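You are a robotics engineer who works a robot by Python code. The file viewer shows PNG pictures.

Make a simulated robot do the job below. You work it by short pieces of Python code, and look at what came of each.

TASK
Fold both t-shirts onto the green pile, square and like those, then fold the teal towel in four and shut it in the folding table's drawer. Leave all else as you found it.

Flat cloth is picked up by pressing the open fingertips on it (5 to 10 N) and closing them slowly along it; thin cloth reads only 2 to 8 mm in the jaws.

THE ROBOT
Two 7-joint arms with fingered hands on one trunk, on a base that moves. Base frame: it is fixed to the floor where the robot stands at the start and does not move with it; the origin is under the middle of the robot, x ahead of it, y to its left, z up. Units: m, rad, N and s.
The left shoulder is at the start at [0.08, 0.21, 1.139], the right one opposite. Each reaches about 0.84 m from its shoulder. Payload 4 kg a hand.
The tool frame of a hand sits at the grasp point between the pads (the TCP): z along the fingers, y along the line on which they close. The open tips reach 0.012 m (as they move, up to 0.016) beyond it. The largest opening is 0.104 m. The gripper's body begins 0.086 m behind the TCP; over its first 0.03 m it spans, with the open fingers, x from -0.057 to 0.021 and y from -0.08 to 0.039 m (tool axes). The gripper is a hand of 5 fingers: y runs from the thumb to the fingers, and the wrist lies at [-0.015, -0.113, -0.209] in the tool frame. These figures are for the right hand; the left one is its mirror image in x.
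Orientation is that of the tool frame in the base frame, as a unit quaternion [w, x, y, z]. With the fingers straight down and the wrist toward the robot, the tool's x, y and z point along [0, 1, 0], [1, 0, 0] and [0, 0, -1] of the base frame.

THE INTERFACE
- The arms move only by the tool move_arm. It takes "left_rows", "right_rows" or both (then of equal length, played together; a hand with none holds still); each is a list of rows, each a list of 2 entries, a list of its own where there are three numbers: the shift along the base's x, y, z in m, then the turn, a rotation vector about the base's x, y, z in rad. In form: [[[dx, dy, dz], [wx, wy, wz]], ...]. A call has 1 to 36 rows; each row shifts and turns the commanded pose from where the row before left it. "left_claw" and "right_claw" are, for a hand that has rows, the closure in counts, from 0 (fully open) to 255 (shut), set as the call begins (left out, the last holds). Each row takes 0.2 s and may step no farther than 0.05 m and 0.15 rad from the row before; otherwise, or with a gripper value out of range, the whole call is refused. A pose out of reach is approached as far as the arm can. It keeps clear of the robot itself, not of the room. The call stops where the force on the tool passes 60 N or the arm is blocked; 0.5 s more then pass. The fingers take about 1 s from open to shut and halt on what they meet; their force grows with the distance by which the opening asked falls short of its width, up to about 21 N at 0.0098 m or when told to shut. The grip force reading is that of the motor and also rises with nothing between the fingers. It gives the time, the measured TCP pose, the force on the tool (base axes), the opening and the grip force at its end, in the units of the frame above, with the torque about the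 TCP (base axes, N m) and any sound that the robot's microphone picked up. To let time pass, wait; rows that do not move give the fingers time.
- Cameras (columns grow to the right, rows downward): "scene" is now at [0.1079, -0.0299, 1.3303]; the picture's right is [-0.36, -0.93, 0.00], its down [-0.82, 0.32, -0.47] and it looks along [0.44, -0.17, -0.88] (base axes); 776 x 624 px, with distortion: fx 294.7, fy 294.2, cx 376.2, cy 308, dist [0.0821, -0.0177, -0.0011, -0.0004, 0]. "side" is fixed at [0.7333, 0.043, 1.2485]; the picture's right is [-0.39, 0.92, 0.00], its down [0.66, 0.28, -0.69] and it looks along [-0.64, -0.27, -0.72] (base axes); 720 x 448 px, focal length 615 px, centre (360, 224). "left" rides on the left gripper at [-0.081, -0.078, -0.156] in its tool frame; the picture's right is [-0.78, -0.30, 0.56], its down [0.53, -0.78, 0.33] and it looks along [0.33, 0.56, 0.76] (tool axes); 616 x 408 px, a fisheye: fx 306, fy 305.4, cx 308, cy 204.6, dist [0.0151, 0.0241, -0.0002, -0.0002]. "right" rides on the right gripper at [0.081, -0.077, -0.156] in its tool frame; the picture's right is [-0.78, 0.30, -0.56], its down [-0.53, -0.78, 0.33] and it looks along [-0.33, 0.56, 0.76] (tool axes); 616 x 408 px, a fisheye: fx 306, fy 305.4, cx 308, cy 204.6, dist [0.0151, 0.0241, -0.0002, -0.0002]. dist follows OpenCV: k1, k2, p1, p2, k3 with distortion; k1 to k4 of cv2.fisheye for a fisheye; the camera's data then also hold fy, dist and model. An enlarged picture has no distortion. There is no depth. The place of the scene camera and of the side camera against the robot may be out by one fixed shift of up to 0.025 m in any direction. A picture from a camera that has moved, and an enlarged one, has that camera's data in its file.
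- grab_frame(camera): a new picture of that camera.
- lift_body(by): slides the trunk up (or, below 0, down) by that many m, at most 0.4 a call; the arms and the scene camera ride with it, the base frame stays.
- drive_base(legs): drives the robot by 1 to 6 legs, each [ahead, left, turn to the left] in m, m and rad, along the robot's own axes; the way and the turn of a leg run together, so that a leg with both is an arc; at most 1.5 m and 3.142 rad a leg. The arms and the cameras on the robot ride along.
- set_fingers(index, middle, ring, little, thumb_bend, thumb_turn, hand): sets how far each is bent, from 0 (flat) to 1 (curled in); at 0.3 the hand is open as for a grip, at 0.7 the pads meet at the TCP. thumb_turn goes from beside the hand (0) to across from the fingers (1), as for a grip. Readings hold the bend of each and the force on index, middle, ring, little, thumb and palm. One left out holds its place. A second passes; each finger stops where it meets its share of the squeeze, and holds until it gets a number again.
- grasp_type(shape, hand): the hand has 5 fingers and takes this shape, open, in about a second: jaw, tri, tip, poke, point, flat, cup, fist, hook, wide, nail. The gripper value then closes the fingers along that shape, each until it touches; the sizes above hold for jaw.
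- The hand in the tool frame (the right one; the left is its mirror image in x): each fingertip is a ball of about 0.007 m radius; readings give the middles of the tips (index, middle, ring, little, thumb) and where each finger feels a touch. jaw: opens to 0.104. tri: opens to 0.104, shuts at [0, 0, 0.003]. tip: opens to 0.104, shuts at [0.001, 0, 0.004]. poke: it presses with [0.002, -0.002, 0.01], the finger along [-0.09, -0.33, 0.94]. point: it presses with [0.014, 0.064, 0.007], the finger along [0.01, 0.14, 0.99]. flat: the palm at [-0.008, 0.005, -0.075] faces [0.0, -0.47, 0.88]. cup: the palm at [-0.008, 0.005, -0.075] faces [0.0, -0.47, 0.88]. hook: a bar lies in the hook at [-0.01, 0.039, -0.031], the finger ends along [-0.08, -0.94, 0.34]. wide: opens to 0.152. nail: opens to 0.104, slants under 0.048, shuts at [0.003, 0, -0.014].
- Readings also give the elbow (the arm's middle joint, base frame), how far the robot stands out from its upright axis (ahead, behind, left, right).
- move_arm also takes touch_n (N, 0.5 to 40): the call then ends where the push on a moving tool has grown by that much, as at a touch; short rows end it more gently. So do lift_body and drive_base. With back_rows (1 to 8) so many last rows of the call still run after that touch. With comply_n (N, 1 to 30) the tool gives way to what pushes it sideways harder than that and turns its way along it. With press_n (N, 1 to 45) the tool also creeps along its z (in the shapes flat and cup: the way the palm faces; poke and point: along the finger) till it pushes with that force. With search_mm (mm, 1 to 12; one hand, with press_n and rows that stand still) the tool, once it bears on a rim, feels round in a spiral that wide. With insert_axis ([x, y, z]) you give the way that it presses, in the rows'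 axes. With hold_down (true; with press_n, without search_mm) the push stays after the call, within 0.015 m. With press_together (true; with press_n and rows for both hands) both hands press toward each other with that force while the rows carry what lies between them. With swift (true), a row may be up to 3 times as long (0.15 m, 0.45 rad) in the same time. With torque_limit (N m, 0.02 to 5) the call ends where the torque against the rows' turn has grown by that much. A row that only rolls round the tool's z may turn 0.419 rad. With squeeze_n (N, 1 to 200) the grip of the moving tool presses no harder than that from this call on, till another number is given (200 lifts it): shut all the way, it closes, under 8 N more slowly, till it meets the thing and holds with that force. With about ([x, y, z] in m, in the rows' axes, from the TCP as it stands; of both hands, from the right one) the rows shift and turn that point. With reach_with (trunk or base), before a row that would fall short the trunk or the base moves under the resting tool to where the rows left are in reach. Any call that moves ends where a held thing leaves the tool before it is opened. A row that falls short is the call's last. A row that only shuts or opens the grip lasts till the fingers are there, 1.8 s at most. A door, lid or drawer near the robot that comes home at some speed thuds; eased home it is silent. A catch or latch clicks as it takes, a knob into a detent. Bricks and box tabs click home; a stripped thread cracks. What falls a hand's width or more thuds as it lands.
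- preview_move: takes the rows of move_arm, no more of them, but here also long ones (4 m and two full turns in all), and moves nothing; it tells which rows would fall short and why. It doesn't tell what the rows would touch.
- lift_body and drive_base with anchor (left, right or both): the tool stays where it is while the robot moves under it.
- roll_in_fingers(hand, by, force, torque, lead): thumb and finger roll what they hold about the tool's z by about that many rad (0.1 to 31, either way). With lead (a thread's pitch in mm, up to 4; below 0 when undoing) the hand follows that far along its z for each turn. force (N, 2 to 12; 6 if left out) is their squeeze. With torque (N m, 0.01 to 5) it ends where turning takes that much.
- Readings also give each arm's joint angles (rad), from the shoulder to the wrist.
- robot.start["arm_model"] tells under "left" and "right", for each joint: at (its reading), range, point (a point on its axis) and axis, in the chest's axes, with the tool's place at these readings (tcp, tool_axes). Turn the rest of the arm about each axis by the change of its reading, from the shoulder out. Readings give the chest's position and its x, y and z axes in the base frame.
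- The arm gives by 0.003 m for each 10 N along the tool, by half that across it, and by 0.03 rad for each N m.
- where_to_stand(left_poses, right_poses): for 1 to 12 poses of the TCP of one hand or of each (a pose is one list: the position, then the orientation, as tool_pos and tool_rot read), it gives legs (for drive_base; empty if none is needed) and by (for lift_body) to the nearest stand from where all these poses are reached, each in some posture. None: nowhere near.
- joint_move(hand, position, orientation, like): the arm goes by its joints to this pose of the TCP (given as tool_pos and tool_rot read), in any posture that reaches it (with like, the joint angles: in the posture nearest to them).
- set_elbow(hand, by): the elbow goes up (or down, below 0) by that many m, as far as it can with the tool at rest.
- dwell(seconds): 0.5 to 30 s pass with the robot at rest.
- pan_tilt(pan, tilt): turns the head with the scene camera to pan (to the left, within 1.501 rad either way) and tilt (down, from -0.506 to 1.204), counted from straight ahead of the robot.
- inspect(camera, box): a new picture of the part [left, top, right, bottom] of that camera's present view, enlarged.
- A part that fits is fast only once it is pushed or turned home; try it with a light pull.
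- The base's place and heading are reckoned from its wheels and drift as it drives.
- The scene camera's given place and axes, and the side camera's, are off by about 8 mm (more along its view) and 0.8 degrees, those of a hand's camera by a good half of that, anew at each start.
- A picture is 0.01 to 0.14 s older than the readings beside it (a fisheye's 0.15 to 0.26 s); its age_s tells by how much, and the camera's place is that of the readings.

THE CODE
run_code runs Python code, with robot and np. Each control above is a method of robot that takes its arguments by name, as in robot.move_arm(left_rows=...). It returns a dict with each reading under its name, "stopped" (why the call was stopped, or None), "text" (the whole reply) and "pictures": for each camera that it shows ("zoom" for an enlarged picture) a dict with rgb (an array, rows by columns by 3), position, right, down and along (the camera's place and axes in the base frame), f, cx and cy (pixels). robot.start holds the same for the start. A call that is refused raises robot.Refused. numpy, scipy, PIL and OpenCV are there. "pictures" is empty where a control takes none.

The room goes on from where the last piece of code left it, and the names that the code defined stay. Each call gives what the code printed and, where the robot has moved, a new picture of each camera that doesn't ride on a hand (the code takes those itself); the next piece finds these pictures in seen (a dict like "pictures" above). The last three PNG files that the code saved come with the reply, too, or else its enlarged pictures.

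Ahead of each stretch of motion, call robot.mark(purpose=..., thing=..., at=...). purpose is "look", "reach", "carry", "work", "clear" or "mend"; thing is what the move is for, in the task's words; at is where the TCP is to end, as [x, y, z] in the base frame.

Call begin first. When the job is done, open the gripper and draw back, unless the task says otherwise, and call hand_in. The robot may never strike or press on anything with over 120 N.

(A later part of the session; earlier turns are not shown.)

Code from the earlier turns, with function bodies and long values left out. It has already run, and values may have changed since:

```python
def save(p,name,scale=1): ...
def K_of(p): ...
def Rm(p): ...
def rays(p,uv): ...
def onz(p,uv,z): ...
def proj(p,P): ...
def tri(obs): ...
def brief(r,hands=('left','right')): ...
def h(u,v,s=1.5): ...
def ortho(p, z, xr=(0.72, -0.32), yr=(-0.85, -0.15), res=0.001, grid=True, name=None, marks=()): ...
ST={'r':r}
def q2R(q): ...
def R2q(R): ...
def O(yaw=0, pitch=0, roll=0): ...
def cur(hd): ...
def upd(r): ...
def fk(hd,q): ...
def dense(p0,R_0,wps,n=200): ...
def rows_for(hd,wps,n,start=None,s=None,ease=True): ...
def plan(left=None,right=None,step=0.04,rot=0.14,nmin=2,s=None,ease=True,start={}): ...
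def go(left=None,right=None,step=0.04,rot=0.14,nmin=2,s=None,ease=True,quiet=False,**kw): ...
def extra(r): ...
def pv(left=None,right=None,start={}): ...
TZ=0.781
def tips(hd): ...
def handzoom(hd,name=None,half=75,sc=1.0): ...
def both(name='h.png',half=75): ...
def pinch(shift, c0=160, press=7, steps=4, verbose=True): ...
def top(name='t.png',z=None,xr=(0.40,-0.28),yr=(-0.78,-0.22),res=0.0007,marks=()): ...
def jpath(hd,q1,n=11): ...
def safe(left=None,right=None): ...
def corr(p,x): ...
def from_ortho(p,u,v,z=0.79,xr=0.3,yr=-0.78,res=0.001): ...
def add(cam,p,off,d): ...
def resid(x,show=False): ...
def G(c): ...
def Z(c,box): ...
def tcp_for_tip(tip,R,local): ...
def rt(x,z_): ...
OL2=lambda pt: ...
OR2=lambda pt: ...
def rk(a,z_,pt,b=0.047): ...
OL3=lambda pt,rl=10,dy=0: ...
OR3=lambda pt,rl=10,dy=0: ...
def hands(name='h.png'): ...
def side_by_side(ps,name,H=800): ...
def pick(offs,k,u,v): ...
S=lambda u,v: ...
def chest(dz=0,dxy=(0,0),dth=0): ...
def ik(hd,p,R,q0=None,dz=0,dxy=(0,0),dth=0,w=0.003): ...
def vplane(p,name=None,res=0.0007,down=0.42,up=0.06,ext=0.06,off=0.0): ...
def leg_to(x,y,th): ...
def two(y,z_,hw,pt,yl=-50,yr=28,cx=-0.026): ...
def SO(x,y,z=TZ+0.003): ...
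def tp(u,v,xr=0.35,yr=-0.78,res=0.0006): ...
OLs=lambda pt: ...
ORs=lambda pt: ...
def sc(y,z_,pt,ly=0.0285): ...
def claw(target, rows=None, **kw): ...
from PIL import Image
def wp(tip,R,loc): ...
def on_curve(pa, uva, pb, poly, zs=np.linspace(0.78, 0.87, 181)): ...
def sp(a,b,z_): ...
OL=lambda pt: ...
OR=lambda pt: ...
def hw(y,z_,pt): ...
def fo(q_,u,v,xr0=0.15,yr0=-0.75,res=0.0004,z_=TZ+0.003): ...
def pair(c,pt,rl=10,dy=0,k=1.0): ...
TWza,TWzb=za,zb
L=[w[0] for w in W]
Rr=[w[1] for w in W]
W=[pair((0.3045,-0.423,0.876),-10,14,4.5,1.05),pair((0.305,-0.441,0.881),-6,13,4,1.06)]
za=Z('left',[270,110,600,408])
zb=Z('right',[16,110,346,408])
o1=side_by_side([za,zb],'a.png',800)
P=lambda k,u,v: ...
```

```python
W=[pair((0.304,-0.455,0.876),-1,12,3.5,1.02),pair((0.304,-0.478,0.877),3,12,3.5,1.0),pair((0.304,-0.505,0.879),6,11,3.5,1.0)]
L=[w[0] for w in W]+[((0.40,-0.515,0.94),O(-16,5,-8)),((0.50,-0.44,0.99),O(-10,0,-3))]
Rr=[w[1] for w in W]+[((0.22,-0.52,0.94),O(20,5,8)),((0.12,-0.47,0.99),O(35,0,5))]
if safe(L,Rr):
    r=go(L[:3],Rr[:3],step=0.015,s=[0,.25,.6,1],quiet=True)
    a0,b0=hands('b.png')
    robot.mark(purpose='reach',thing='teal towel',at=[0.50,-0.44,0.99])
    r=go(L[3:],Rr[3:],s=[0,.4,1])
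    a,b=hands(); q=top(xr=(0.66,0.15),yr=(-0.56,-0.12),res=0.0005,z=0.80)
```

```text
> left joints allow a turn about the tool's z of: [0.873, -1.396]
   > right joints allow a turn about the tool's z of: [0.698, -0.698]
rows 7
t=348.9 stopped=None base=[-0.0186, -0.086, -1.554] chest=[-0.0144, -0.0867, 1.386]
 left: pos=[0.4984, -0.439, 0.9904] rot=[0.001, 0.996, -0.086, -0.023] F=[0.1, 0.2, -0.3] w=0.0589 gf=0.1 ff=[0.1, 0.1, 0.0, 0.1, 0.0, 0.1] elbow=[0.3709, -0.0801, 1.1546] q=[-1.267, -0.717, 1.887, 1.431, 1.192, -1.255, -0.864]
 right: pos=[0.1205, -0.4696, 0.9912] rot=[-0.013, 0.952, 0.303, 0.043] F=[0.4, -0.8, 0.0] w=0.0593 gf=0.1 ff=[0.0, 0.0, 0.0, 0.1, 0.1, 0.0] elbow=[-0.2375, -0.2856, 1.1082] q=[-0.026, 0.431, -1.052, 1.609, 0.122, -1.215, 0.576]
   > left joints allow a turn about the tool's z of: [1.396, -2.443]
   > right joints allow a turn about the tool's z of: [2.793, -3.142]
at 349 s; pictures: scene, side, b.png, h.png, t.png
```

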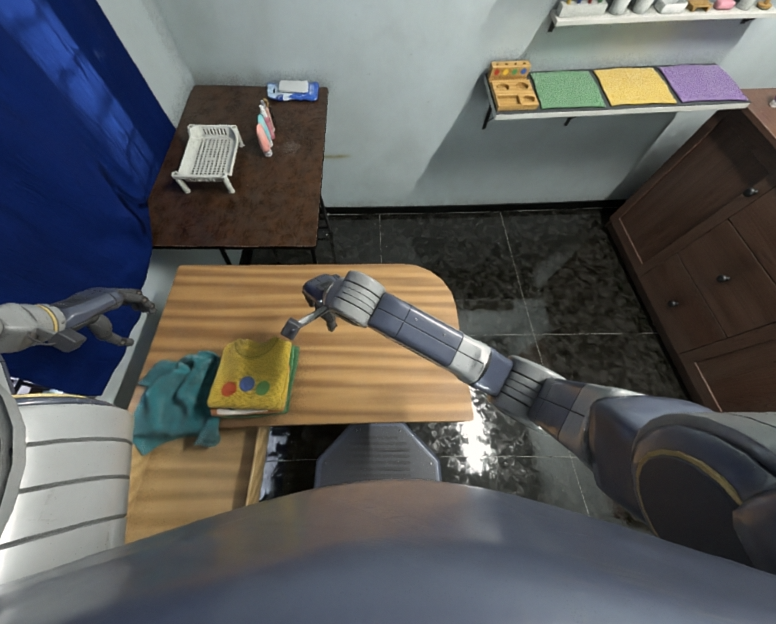

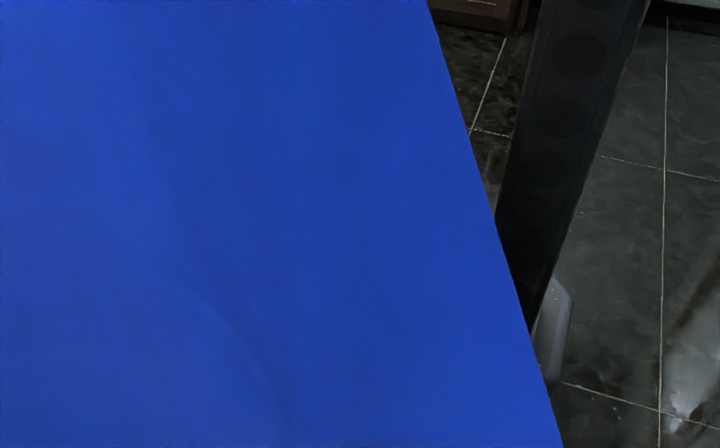

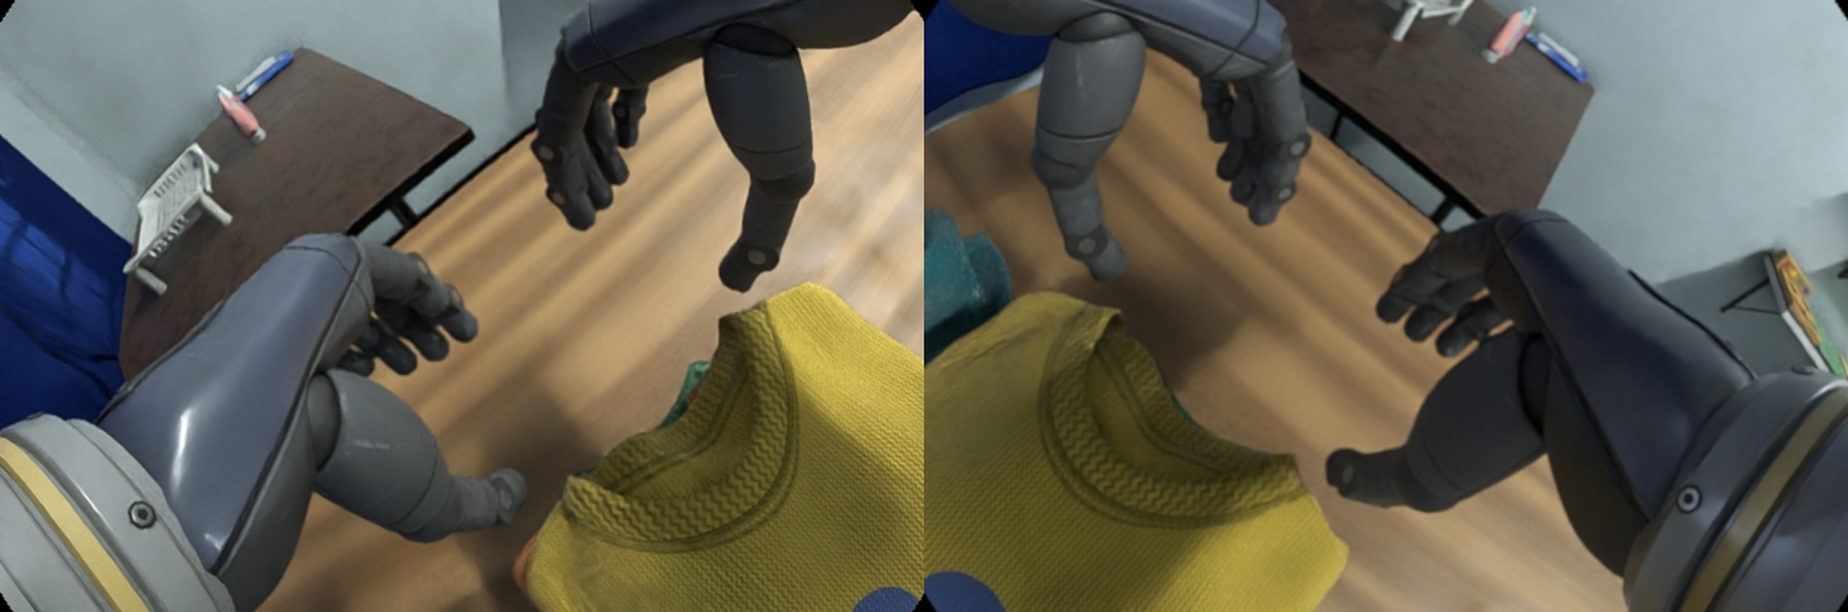

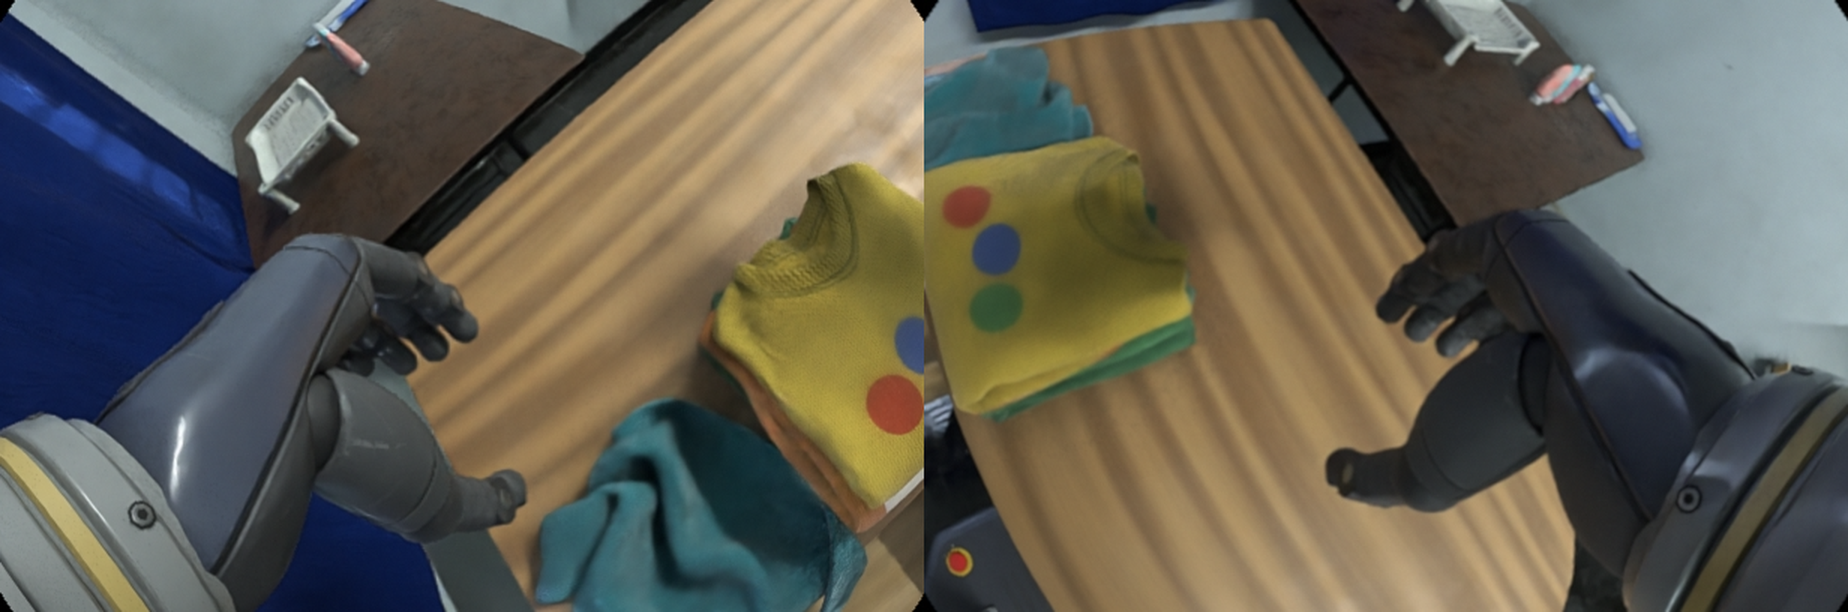

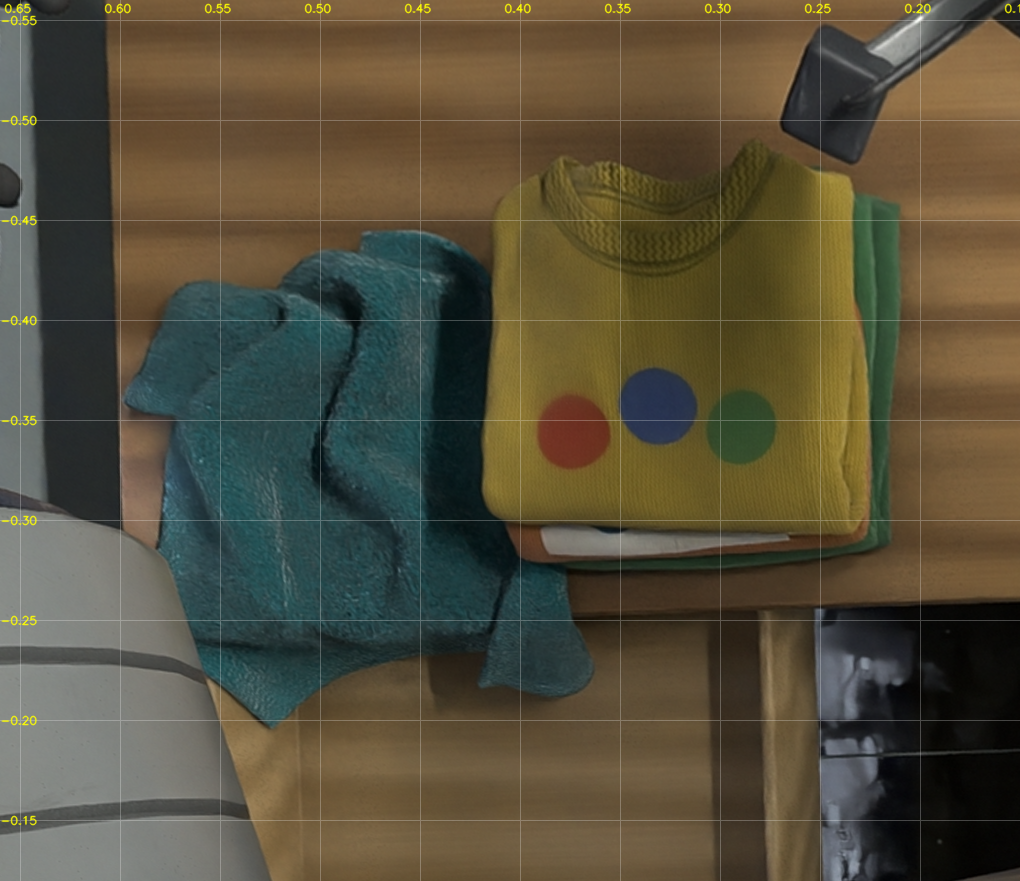

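```python
def bright(p,g=1.8):
    q_=dict(p); q_['rgb']=(255*np.clip((p['rgb']/255.)**0.8*g*0.8,0,1)).astype(np.uint8); return q_
ts=Z('scene',[120,340,235,462]); tl=Z('left',[340,245,600,408]); tr=Z('right',[0,15,130,125])
save(bright(ts),'a.png',1.7); save(bright(tl),'b.png',2.2); save(bright(tr),'c.png',1.6)
print(ts['rgb'].shape,tl['rgb'].shape,tr['rgb'].shape)
```

```text
(628, 776, 3) (616, 616, 3) (616, 616, 3)
at 349 s; pictures: a.png, b.png, c.png
```

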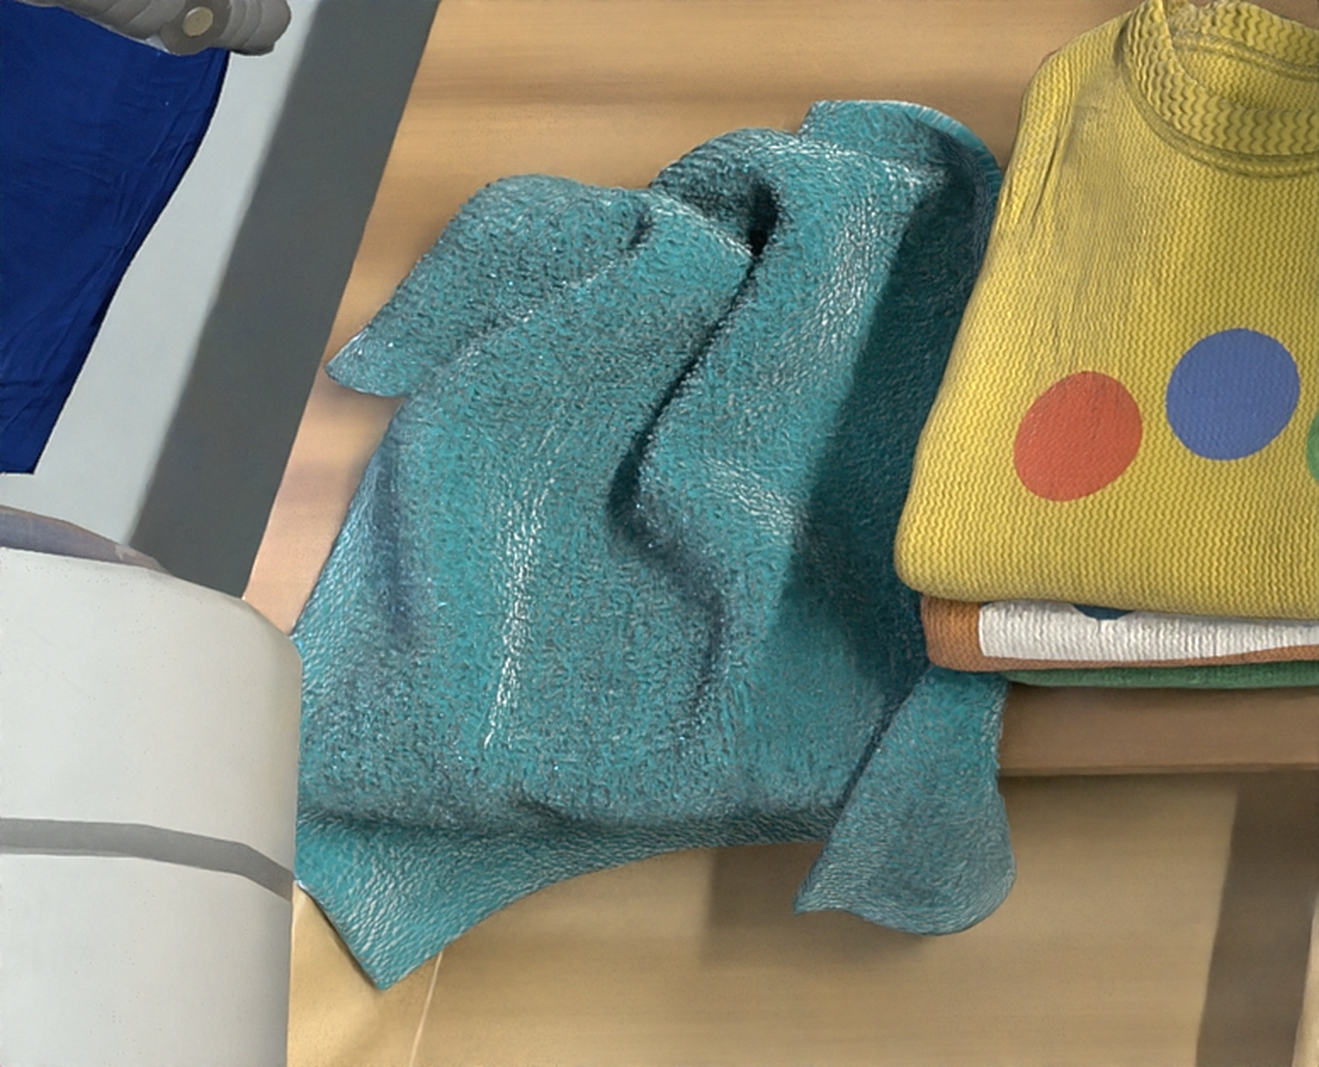

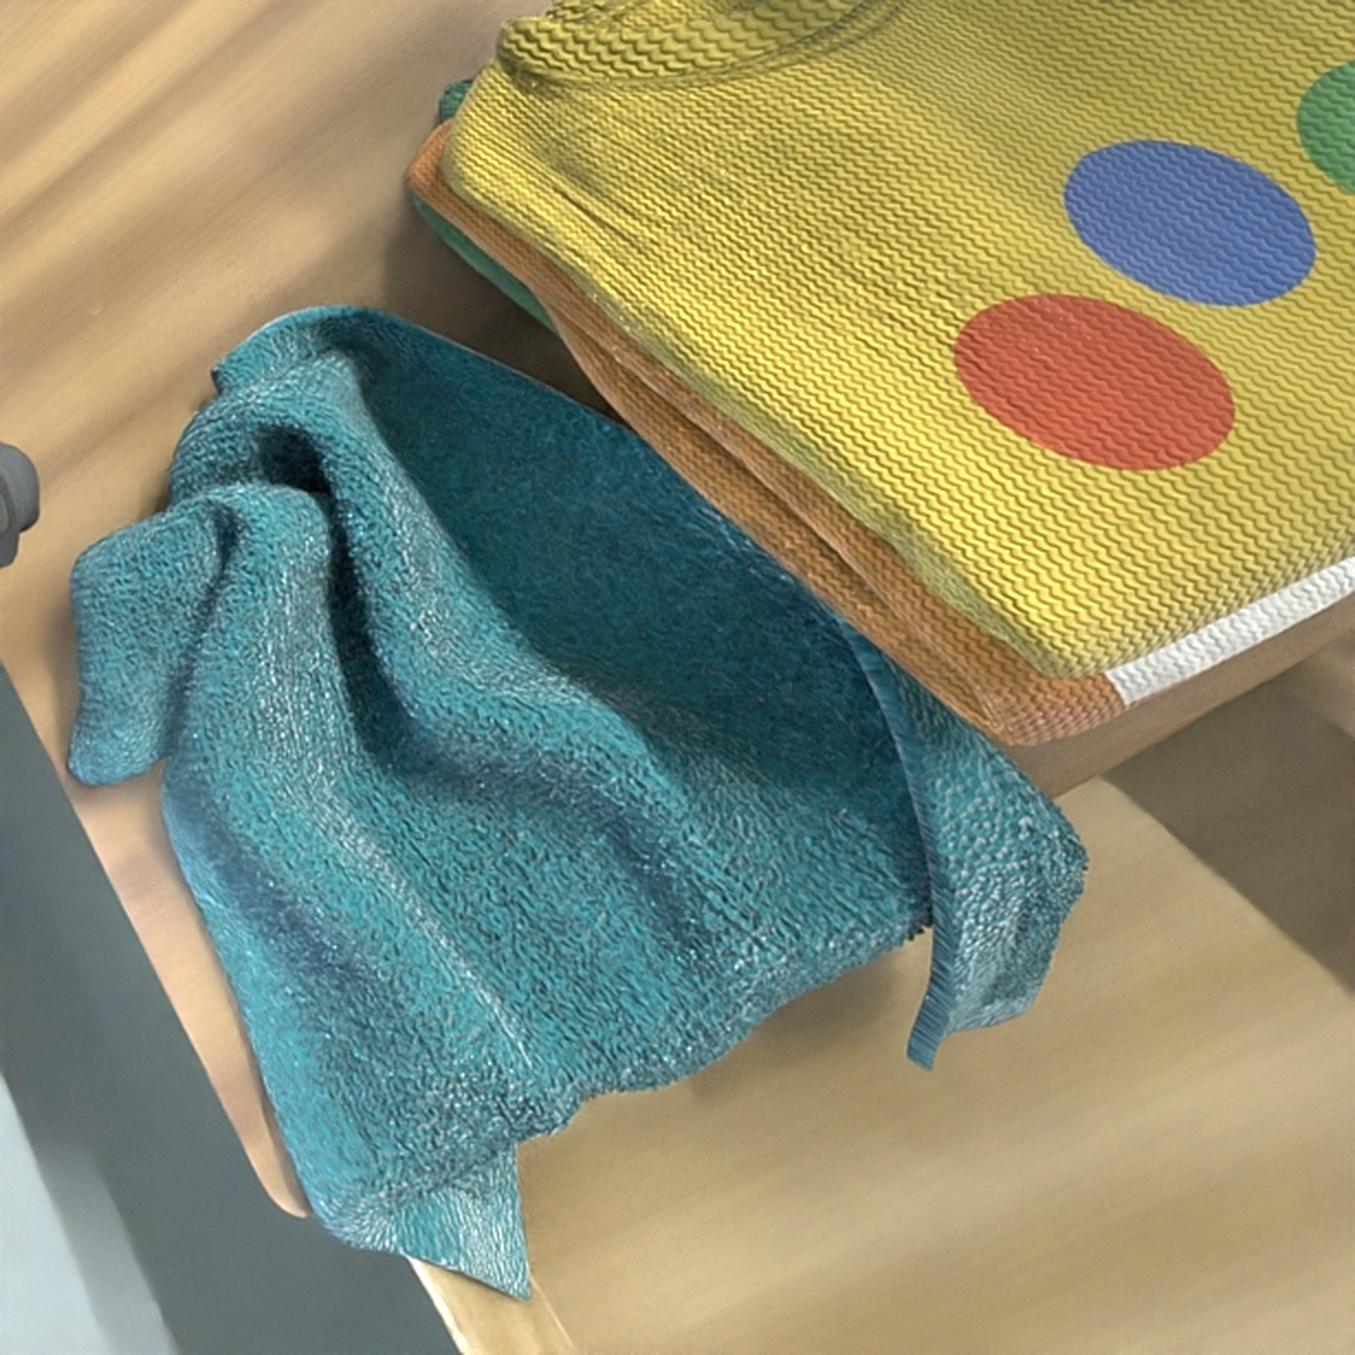

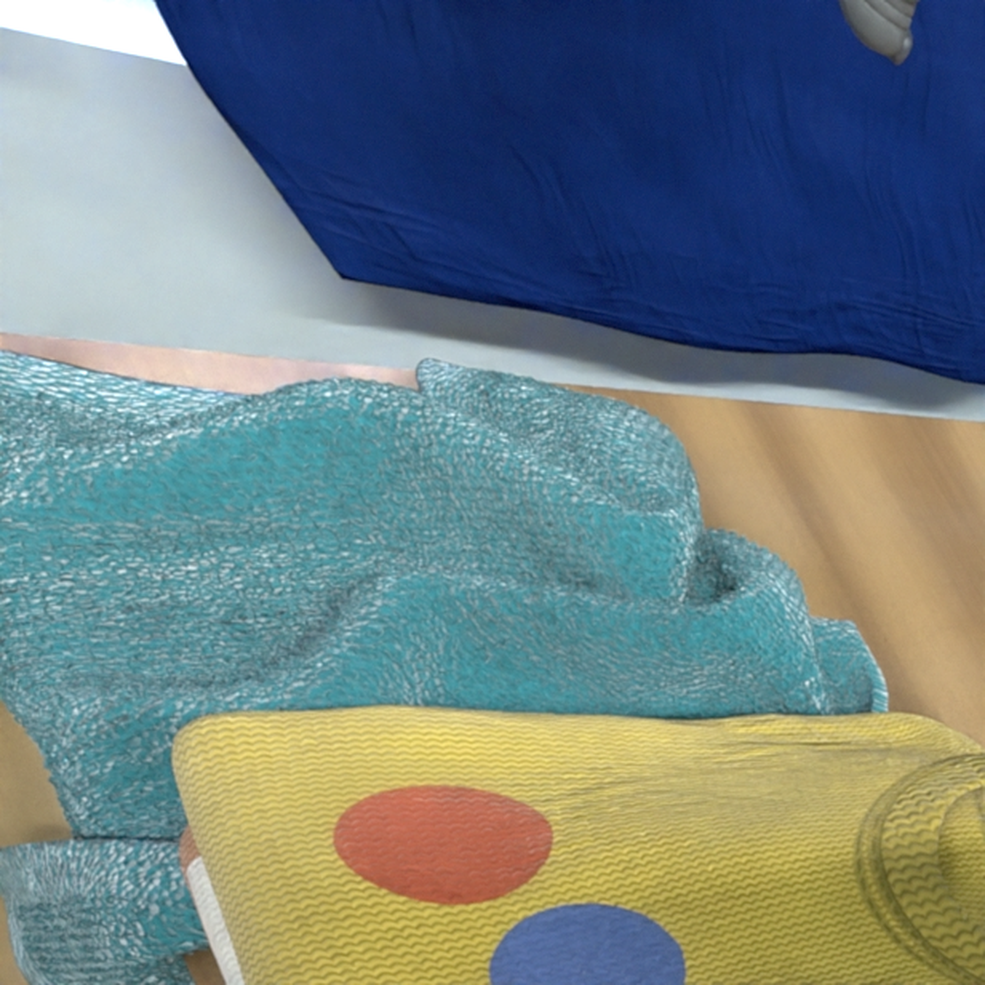

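```python
S=lambda u,v:(ts,h(u,v,1.7)); Lf=lambda u,v:(tl,h(u,v,2.2))
for n_,o in dict(A=[S(795,910),Lf(922,1066)],B=[S(385,988),Lf(528,1298)],B_wall=[S(298,882),Lf(408,1257)],farL=[S(327,370),Lf(72,778)],farC=[S(812,102),Lf(214,372)],tw2=[S(940,935),Lf(1030,1010)]).items():
    X,e=tri(o); print(n_,X.round(3),np.round(e,4))
zs=np.linspace(0.70,0.86,321)
edgeA=[h(u,v,2.2) for u,v in ((922,1066),(940,1000),(940,920),(925,840),(903,750),(880,680),(845,620))]
for p in ((815,870),(840,815),(865,765),(895,715),(925,675)): print('edgeA',on_curve(ts,h(*p,1.7),tl,edgeA,zs))
nearB=[h(u,v,2.2) for u,v in ((528,1298),(522,1220),(517,1145),(515,1100))]
for p in ((420,962),(470,928),(520,897)): print('nearB',on_curve(ts,h(*p,1.7),tl,nearB,zs))
leftB=[h(u,v,2.2) for u,v in ((528,1298),(470,1280),(408,1257),(350,1245),(310,1215))]
for p in ((360,957),(330,920),(305,890)): print('leftB',on_curve(ts,h(*p,1.7),tl,leftB,zs))
print('table corner',onz(tl,[h(303,1215,2.2),h(275,1195,2.2),h(80,820,2.2),h(1100,770,2.2),h(1340,640,2.2)],TZ).round(3))
for zz in (0.73,0.74): print('wall',zz,onz(tl,[h(410,1260,2.2),h(462,1350,2.2),h(445,1275,2.2),h(490,1350,2.2)],zz).round(3),onz(ts,[h(293,900,1.7),h(288,1060,1.7)],zz).round(3))
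Image.fromarray(np.hstack([bright(TWza)['rgb'],bright(TWzb)['rgb']])).resize((1848,924),Image.LANCZOS).save('a.png')
```

```text
A [ 0.447 -0.218  0.751] [0.0013 0.0013]
B [ 0.581 -0.196  0.717] [0.0021 0.0021]
B_wall [ 0.596 -0.223  0.748] [0.0029 0.0029]
farL [ 0.613 -0.362  0.782] [0.0022 0.0022]
farC [ 0.483 -0.445  0.793] [0.0016 0.0016]
tw2 [ 0.416 -0.212  0.727] [0.0023 0.0023]
edgeA (array([ 0.4359, -0.2289,  0.7655]), np.float64(0.1))
edgeA (array([ 0.425 , -0.2424,  0.78  ]), np.float64(0.4))
edgeA (array([ 0.4166, -0.2548,  0.7895]), np.float64(0.1))
edgeA (array([ 0.4083, -0.2674,  0.796 ]), np.float64(0.2))
edgeA (array([ 0.4014, -0.2778,  0.7985]), np.float64(0.3))
nearB (array([ 0.575 , -0.2049,  0.7115]), np.float64(0.0))
nearB (array([ 0.5675, -0.2145,  0.705 ]), np.float64(0.1))
nearB (array([ 0.5585, -0.2234,  0.7   ]), np.float64(1.9))
leftB (array([ 0.5714, -0.2052,  0.7435]), np.float64(4.3))
leftB (array([ 0.566 , -0.2139,  0.7685]), np.float64(0.0))
leftB (array([ 0.568 , -0.221 ,  0.7795]), np.float64(0.1))
table corner [[ 0.608 -0.246  0.781]
 [ 0.614 -0.252  0.781]
 [ 0.62  -0.349  0.781]
 [ 0.37  -0.257  0.781]
 [ 0.314 -0.259  0.781]]
wall 0.73 [[ 0.606 -0.214  0.73 ]
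 [ 0.604 -0.195  0.73 ]
 [ 0.598 -0.209  0.73 ]
 [ 0.597 -0.194  0.73 ]] [[ 0.606 -0.22   0.73 ]
 [ 0.592 -0.179  0.73 ]]
wall 0.74 [[ 0.602 -0.218  0.74 ]
 [ 0.601 -0.199  0.74 ]
 [ 0.594 -0.212  0.74 ]
 [ 0.593 -0.197  0.74 ]] [[ 0.599 -0.22   0.74 ]
 [ 0.585 -0.179  0.74 ]]
at 349 s; pictures: a.png
```

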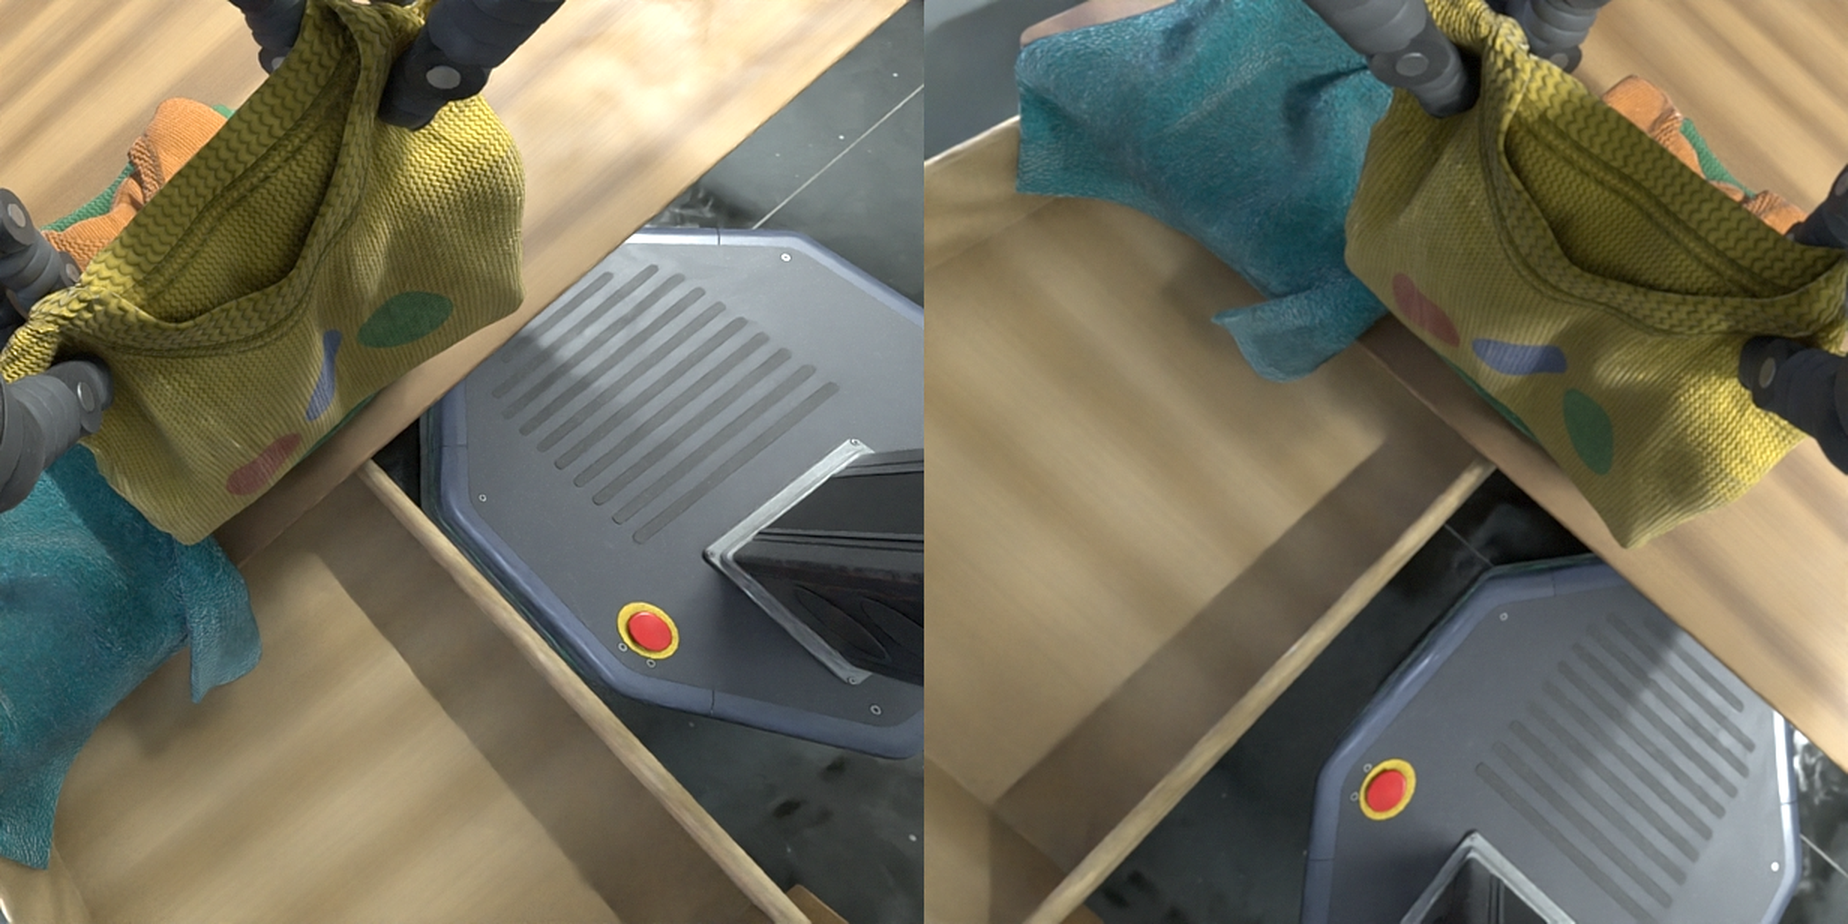

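```python
X=np.array([[0.478,-0.44,0.79]])
s=G('scene'); c=proj(s,X)[0]; z1=Z('scene',[c[0]-16,c[1]-12,c[0]+16,c[1]+14])
l=G('left'); c=proj(l,X)[0]; z2=Z('left',[c[0]-32,c[1]-32,c[0]+32,c[1]+32])
rr=G('right'); c=proj(rr,X)[0]; z3_=Z('right',[c[0]-20,c[1]-18,c[0]+20,c[1]+22])
o2=side_by_side([bright(z1),bright(z2),bright(z3_)],'a.png',620); print(o2)
X=np.array([[0.60,-0.375,0.79]])
c=proj(s,X)[0]; z4_=Z('scene',[c[0]-16,c[1]-14,c[0]+16,c[1]+14]); c=proj(l,X)[0]; z5_=Z('left',[c[0]-36,c[1]-36,c[0]+36,min(408,c[1]+36)])
o3=side_by_side([bright(z4_),bright(z5_)],'b.png',620)
```

```text
[(0, 0.9872611464968153), (766, 1.0064935064935066), (1386, 1.0064935064935066)]
at 349 s; pictures: b.png
```

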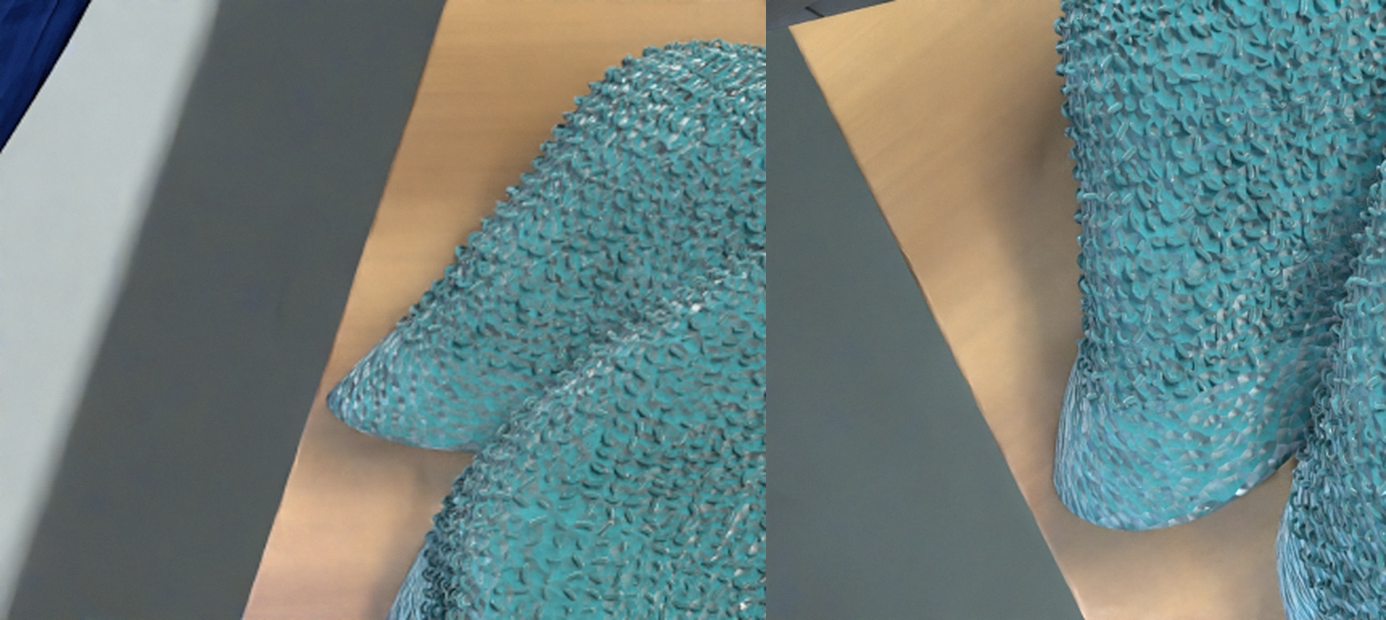

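```python
o2=side_by_side([bright(z1),bright(z2),bright(z3_)],'c.png',620)
```

```text
at 349 s; pictures: none, as the robot has not moved
```

```python
o2=side_by_side([bright(z1),bright(z2),bright(z3_)],'d.png',580); print(o2)
```

```text
[(0, 0.9235668789808917), (716, 0.9415584415584416), (1296, 0.9415584415584416)]
at 349 s; pictures: d.png
```

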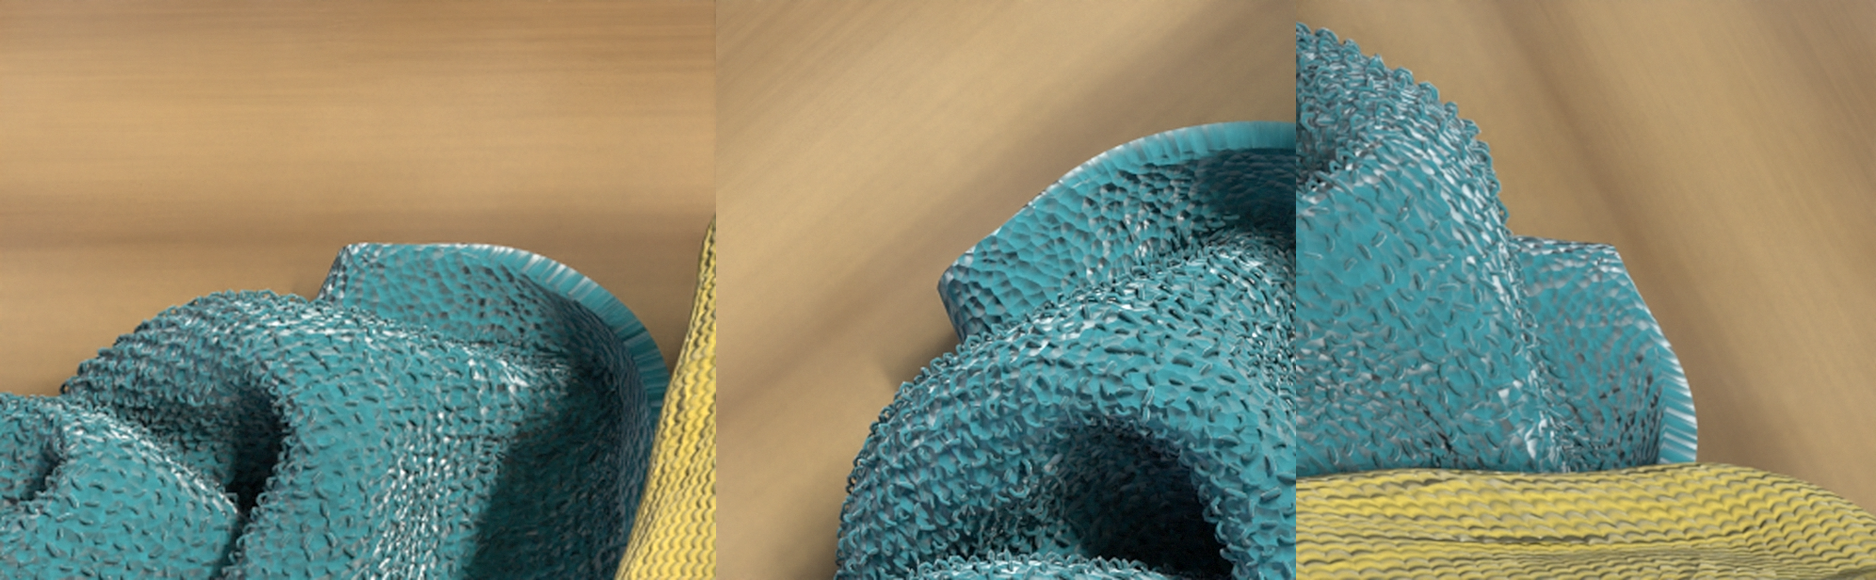

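```python
PA=np.array([0.437,-0.221,0.748])
print(ST['r']['left_joint angles'],ST['r']['left_elbow'])
c,A_=chest(); print('shoulder',(A_@fk('left',np.zeros(7))[2][1]+c).round(3))
for yaw,pt,rl in ((60,10,0),(60,10,-10),(45,15,0),(75,5,-10)):
    L=[((0.47,-0.30,0.93),O(yaw/2,pt/2,rl/2)),(PA+[0.005,0.005,0.09],O(yaw,pt,rl)),(PA,O(yaw,pt,rl))]
    print(yaw,pt,rl,safe(L,None))
    q0=None
    for p_,R_ in L:
        q0,e,el,wr=ik('left',p_,R_,q0=q0); print('   ',q0.round(2),round(e,4),el.round(2),wr.round(2))
for dth,dxy,dz in ((0.5,(0.03,0.05),-0.05),(0.7,(0.03,0.05),-0.05)):
    q0=np.array([0.3,0,-0.3,1.6,0,-1,0])
    q0,e,el,wr=ik('left',PA,O(60,10,0),q0=q0,dz=dz,dxy=dxy,dth=dth); print(dth,q0.round(2),round(e,4),el.round(2),wr.round(2))
```

```text
[-1.267, -0.717, 1.887, 1.431, 1.192, -1.255, -0.864] [0.3709, -0.0801, 1.1546]
shoulder [ 0.197 -0.162  1.386]
PREVIEW: left hand would fall short: row 5 (row 5: the arm would meet the robot's body; short by 0.028 m and 0.105 rad; another posture of the arm reaches the last pose; with reach_with the robot looks for a place from which the rows are in reach)
left fingertips at the last pose, as now bent (base frame): [[0.466, -0.245, 0.751], [0.475, -0.23, 0.751], [0.483, -0.215, 0.754], [0.491, -0.202, 0.769], [0.406, -0.203, 0.739]]
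60 10 0 False
    [-0.9   0.25  2.54  1.81  0.54 -1.31 -1.22] 0.0001 [ 0.12 -0.21  1.1 ] [ 0.42 -0.18  1.13]
    [ 0.26  0.7   2.54  1.6   0.36 -1.3  -2.  ] 0.02 [ 0.24 -0.36  1.17] [ 0.35 -0.12  1.03]
    [ 0.27  0.5   2.54  1.18  0.53 -1.09 -2.14] 0.0191 [ 0.23 -0.32  1.13] [ 0.34 -0.12  0.93]
60 10 -10 True
    [-0.9   0.18  2.54  1.76  0.6  -1.38 -1.16] 0.0001 [ 0.14 -0.2   1.09] [ 0.43 -0.17  1.13]
    [ 0.31  0.64  2.54  1.55  0.38 -1.44 -1.93] 0.0019 [ 0.25 -0.35  1.15] [ 0.34 -0.1   1.02]
    [ 0.39  0.49  2.53  1.15  0.47 -1.23 -2.1 ] 0.0 [ 0.25 -0.31  1.13] [ 0.34 -0.1   0.93]
45 15 0 True
    [-0.87  0.19  2.54  1.76  0.64 -1.4  -1.35] 0.0001 [ 0.13 -0.2   1.09] [ 0.43 -0.17  1.12]
    [ 0.36  0.61  2.54  1.52  0.4  -1.54 -2.25] 0.0017 [ 0.25 -0.34  1.15] [ 0.34 -0.09  1.01]
    [ 0.43  0.46  2.51  1.11  0.48 -1.32 -2.41] 0.0 [ 0.25 -0.3   1.12] [ 0.33 -0.09  0.92]
PREVIEW: left hand would fall short: row 5, 6 (row 5: joint 3 at its end (1 is at the shoulder); short by 0.018 m and 0.087 rad; another posture of the arm reaches the last pose; with reach_with the robot looks for a place from which the rows are in reach)
left fingertips at the last pose, as now bent (base frame): [[0.471, -0.237, 0.749], [0.476, -0.221, 0.746], [0.481, -0.204, 0.746], [0.487, -0.188, 0.758], [0.402, -0.212, 0.743]]
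75 5 -10 False
    [-0.93  0.22  2.54  1.81  0.5  -1.31 -1.02] 0.0001 [ 0.12 -0.2   1.1 ] [ 0.42 -0.18  1.13]
    [ 0.21  0.71  2.54  1.62  0.33 -1.21 -1.65] 0.0154 [ 0.23 -0.37  1.17] [ 0.35 -0.13  1.04]
    [ 0.21  0.52  2.54  1.22  0.51 -0.99 -1.78] 0.0156 [ 0.22 -0.32  1.13] [ 0.35 -0.13  0.94]
0.5 [ 0.83 -0.54  0.15  1.5   0.   -0.14  0.1 ] 0.0001 [0.1  0.   1.09] [ 0.32 -0.13  0.93]
0.7 [ 0.83 -0.54  0.14  1.5   0.   -0.15  0.1 ] 0.0001 [0.1  0.   1.09] [ 0.32 -0.13  0.93]
at 349 s; pictures: scene, side
```

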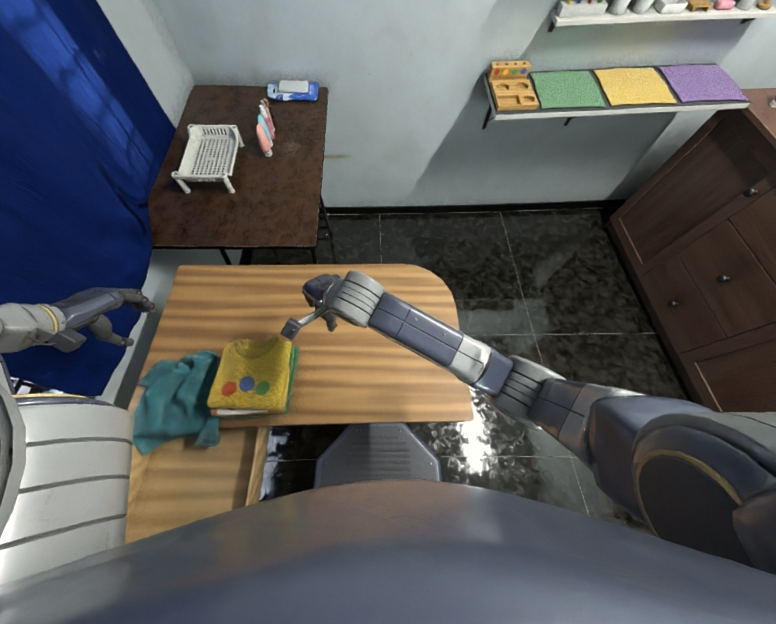

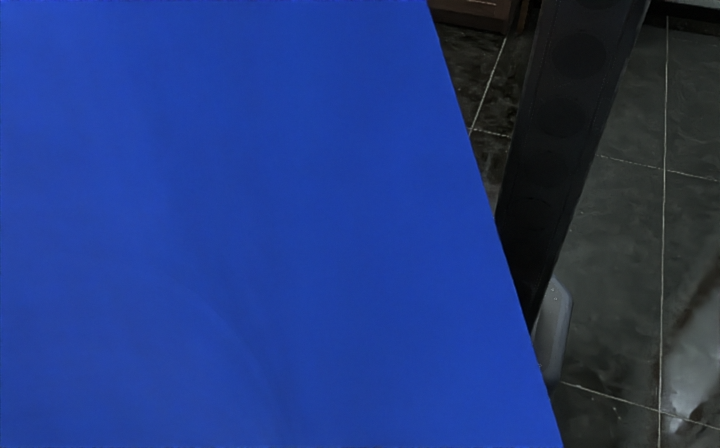

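```python
bx,by,bt=ST['r']['robot x, y, heading']
def at_stand(x,y,th,z): 
    bx,by,bt=ST['r']['robot x, y, heading']; return dict(dz=z-chest()[0][2],dxy=(x-bx,y-by),dth=np.degrees(th-bt))
for st in ((-0.02,0.02,-0.75,1.30),(-0.04,0.03,-0.7,1.30),(-0.06,0.0,-0.65,1.28)):
    kw=at_stand(*st); q0=np.array([0.3,0.2,-0.5,1.5,0.2,-1,0])
    for p_,R_ in ((PA+[0,0,0.12],O(60,10,0)),(PA,O(60,10,0)),((0.48,-0.2,0.95),O(60,30,0)),((0.36,-0.13,1.15),O(45,70,0))):
        q0,e,el,wr=ik('left',p_,R_,q0=q0,**kw); print(st,q0.round(2),round(e,4),el.round(2),wr.round(2))
```

```text
(-0.02, 0.02, -0.75, 1.3) [ 0.21  0.04 -0.57  1.66 -0.48 -1.02  0.7 ] 0.0001 [0.19 0.13 1.  ] [ 0.32 -0.13  1.05]
(-0.02, 0.02, -0.75, 1.3) [ 0.2   0.04 -0.57  1.25 -0.68 -0.69  1.01] 0.0001 [0.19 0.13 1.  ] [ 0.32 -0.13  0.93]
(-0.02, 0.02, -0.75, 1.3) [ 0.25 -0.12 -0.46  1.85 -0.69 -0.71  0.69] 0.0001 [0.14 0.15 1.  ] [ 0.31 -0.09  1.07]
(-0.02, 0.02, -0.75, 1.3) [-0.78 -0.79  0.09  2.33 -1.98 -0.75  1.94] 0.0003 [0.18 0.35 1.1 ] [0.2  0.05 1.12]
(-0.04, 0.03, -0.7, 1.3) [ 0.15  0.15 -0.56  1.56 -0.43 -1.02  0.71] 0.0001 [0.19 0.13 1.  ] [ 0.32 -0.13  1.05]
(-0.04, 0.03, -0.7, 1.3) [ 0.12  0.16 -0.57  1.15 -0.62 -0.69  1.02] 0.0001 [0.19 0.13 1.  ] [ 0.32 -0.13  0.93]
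(-0.04, 0.03, -0.7, 1.3) [ 0.21 -0.   -0.48  1.76 -0.65 -0.73  0.69] 0.0001 [0.15 0.16 1.  ] [ 0.31 -0.09  1.07]
(-0.04, 0.03, -0.7, 1.3) [-0.74 -0.66  0.17  2.29 -1.92 -0.57  1.92] 0.0004 [0.13 0.34 1.07] [0.2  0.05 1.12]
(-0.06, 0.0, -0.65, 1.28) [ 0.19  0.15 -0.54  1.62 -0.34 -1.03  0.57] 0.0001 [0.16 0.11 0.98] [ 0.32 -0.13  1.05]
(-0.06, 0.0, -0.65, 1.28) [ 0.17  0.13 -0.54  1.24 -0.51 -0.67  0.81] 0.0001 [0.16 0.12 0.98] [ 0.32 -0.13  0.93]
(-0.06, 0.0, -0.65, 1.28) [ 0.26  0.02 -0.46  1.81 -0.47 -0.74  0.5 ] 0.0001 [0.13 0.13 0.98] [ 0.31 -0.09  1.07]
(-0.06, 0.0, -0.65, 1.28) [ 0.01 -0.64 -0.08  2.36 -0.52  0.16  0.49] 0.0001 [-0.02  0.24  1.05] [0.2  0.05 1.12]
at 349 s; pictures: none, as the robot has not moved
```

```python
robot.mark(purpose='reach',thing='teal towel',at=PA.tolist())
L=[((0.33,-0.54,1.0),O(0,5,0)),((0.115,-0.613,0.99),O(11,10,0))]
Rr=[((-0.06,-0.50,1.02),O(35,10,3)),((-0.233,-0.50,1.05),O(30,25,0))]
if safe(L,Rr):
    r=go(L,Rr,s=[0,.48,1],step=0.048,left_claw=165)
```

```text
PREVIEW: left hand would fall short: row 4, 5 (row 4: joint 1 at its end (1 is at the shoulder); short by 0.011 m and 0.017 rad; the last pose is in reach with the trunk moved by -0.05 m; with reach_with the robot looks for a place from which the rows are in reach)
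left fingertips at the last pose, as now bent (base frame): [[0.116, -0.651, 0.993], [0.133, -0.647, 0.993], [0.15, -0.644, 0.996], [0.165, -0.641, 1.011], [0.108, -0.578, 0.981]]
right fingertips at the last pose, as now bent (base frame): [[-0.211, -0.528, 1.062], [-0.226, -0.537, 1.062], [-0.241, -0.544, 1.066], [-0.255, -0.548, 1.077], [-0.25, -0.472, 1.031]]
at 349 s; pictures: scene, side
```

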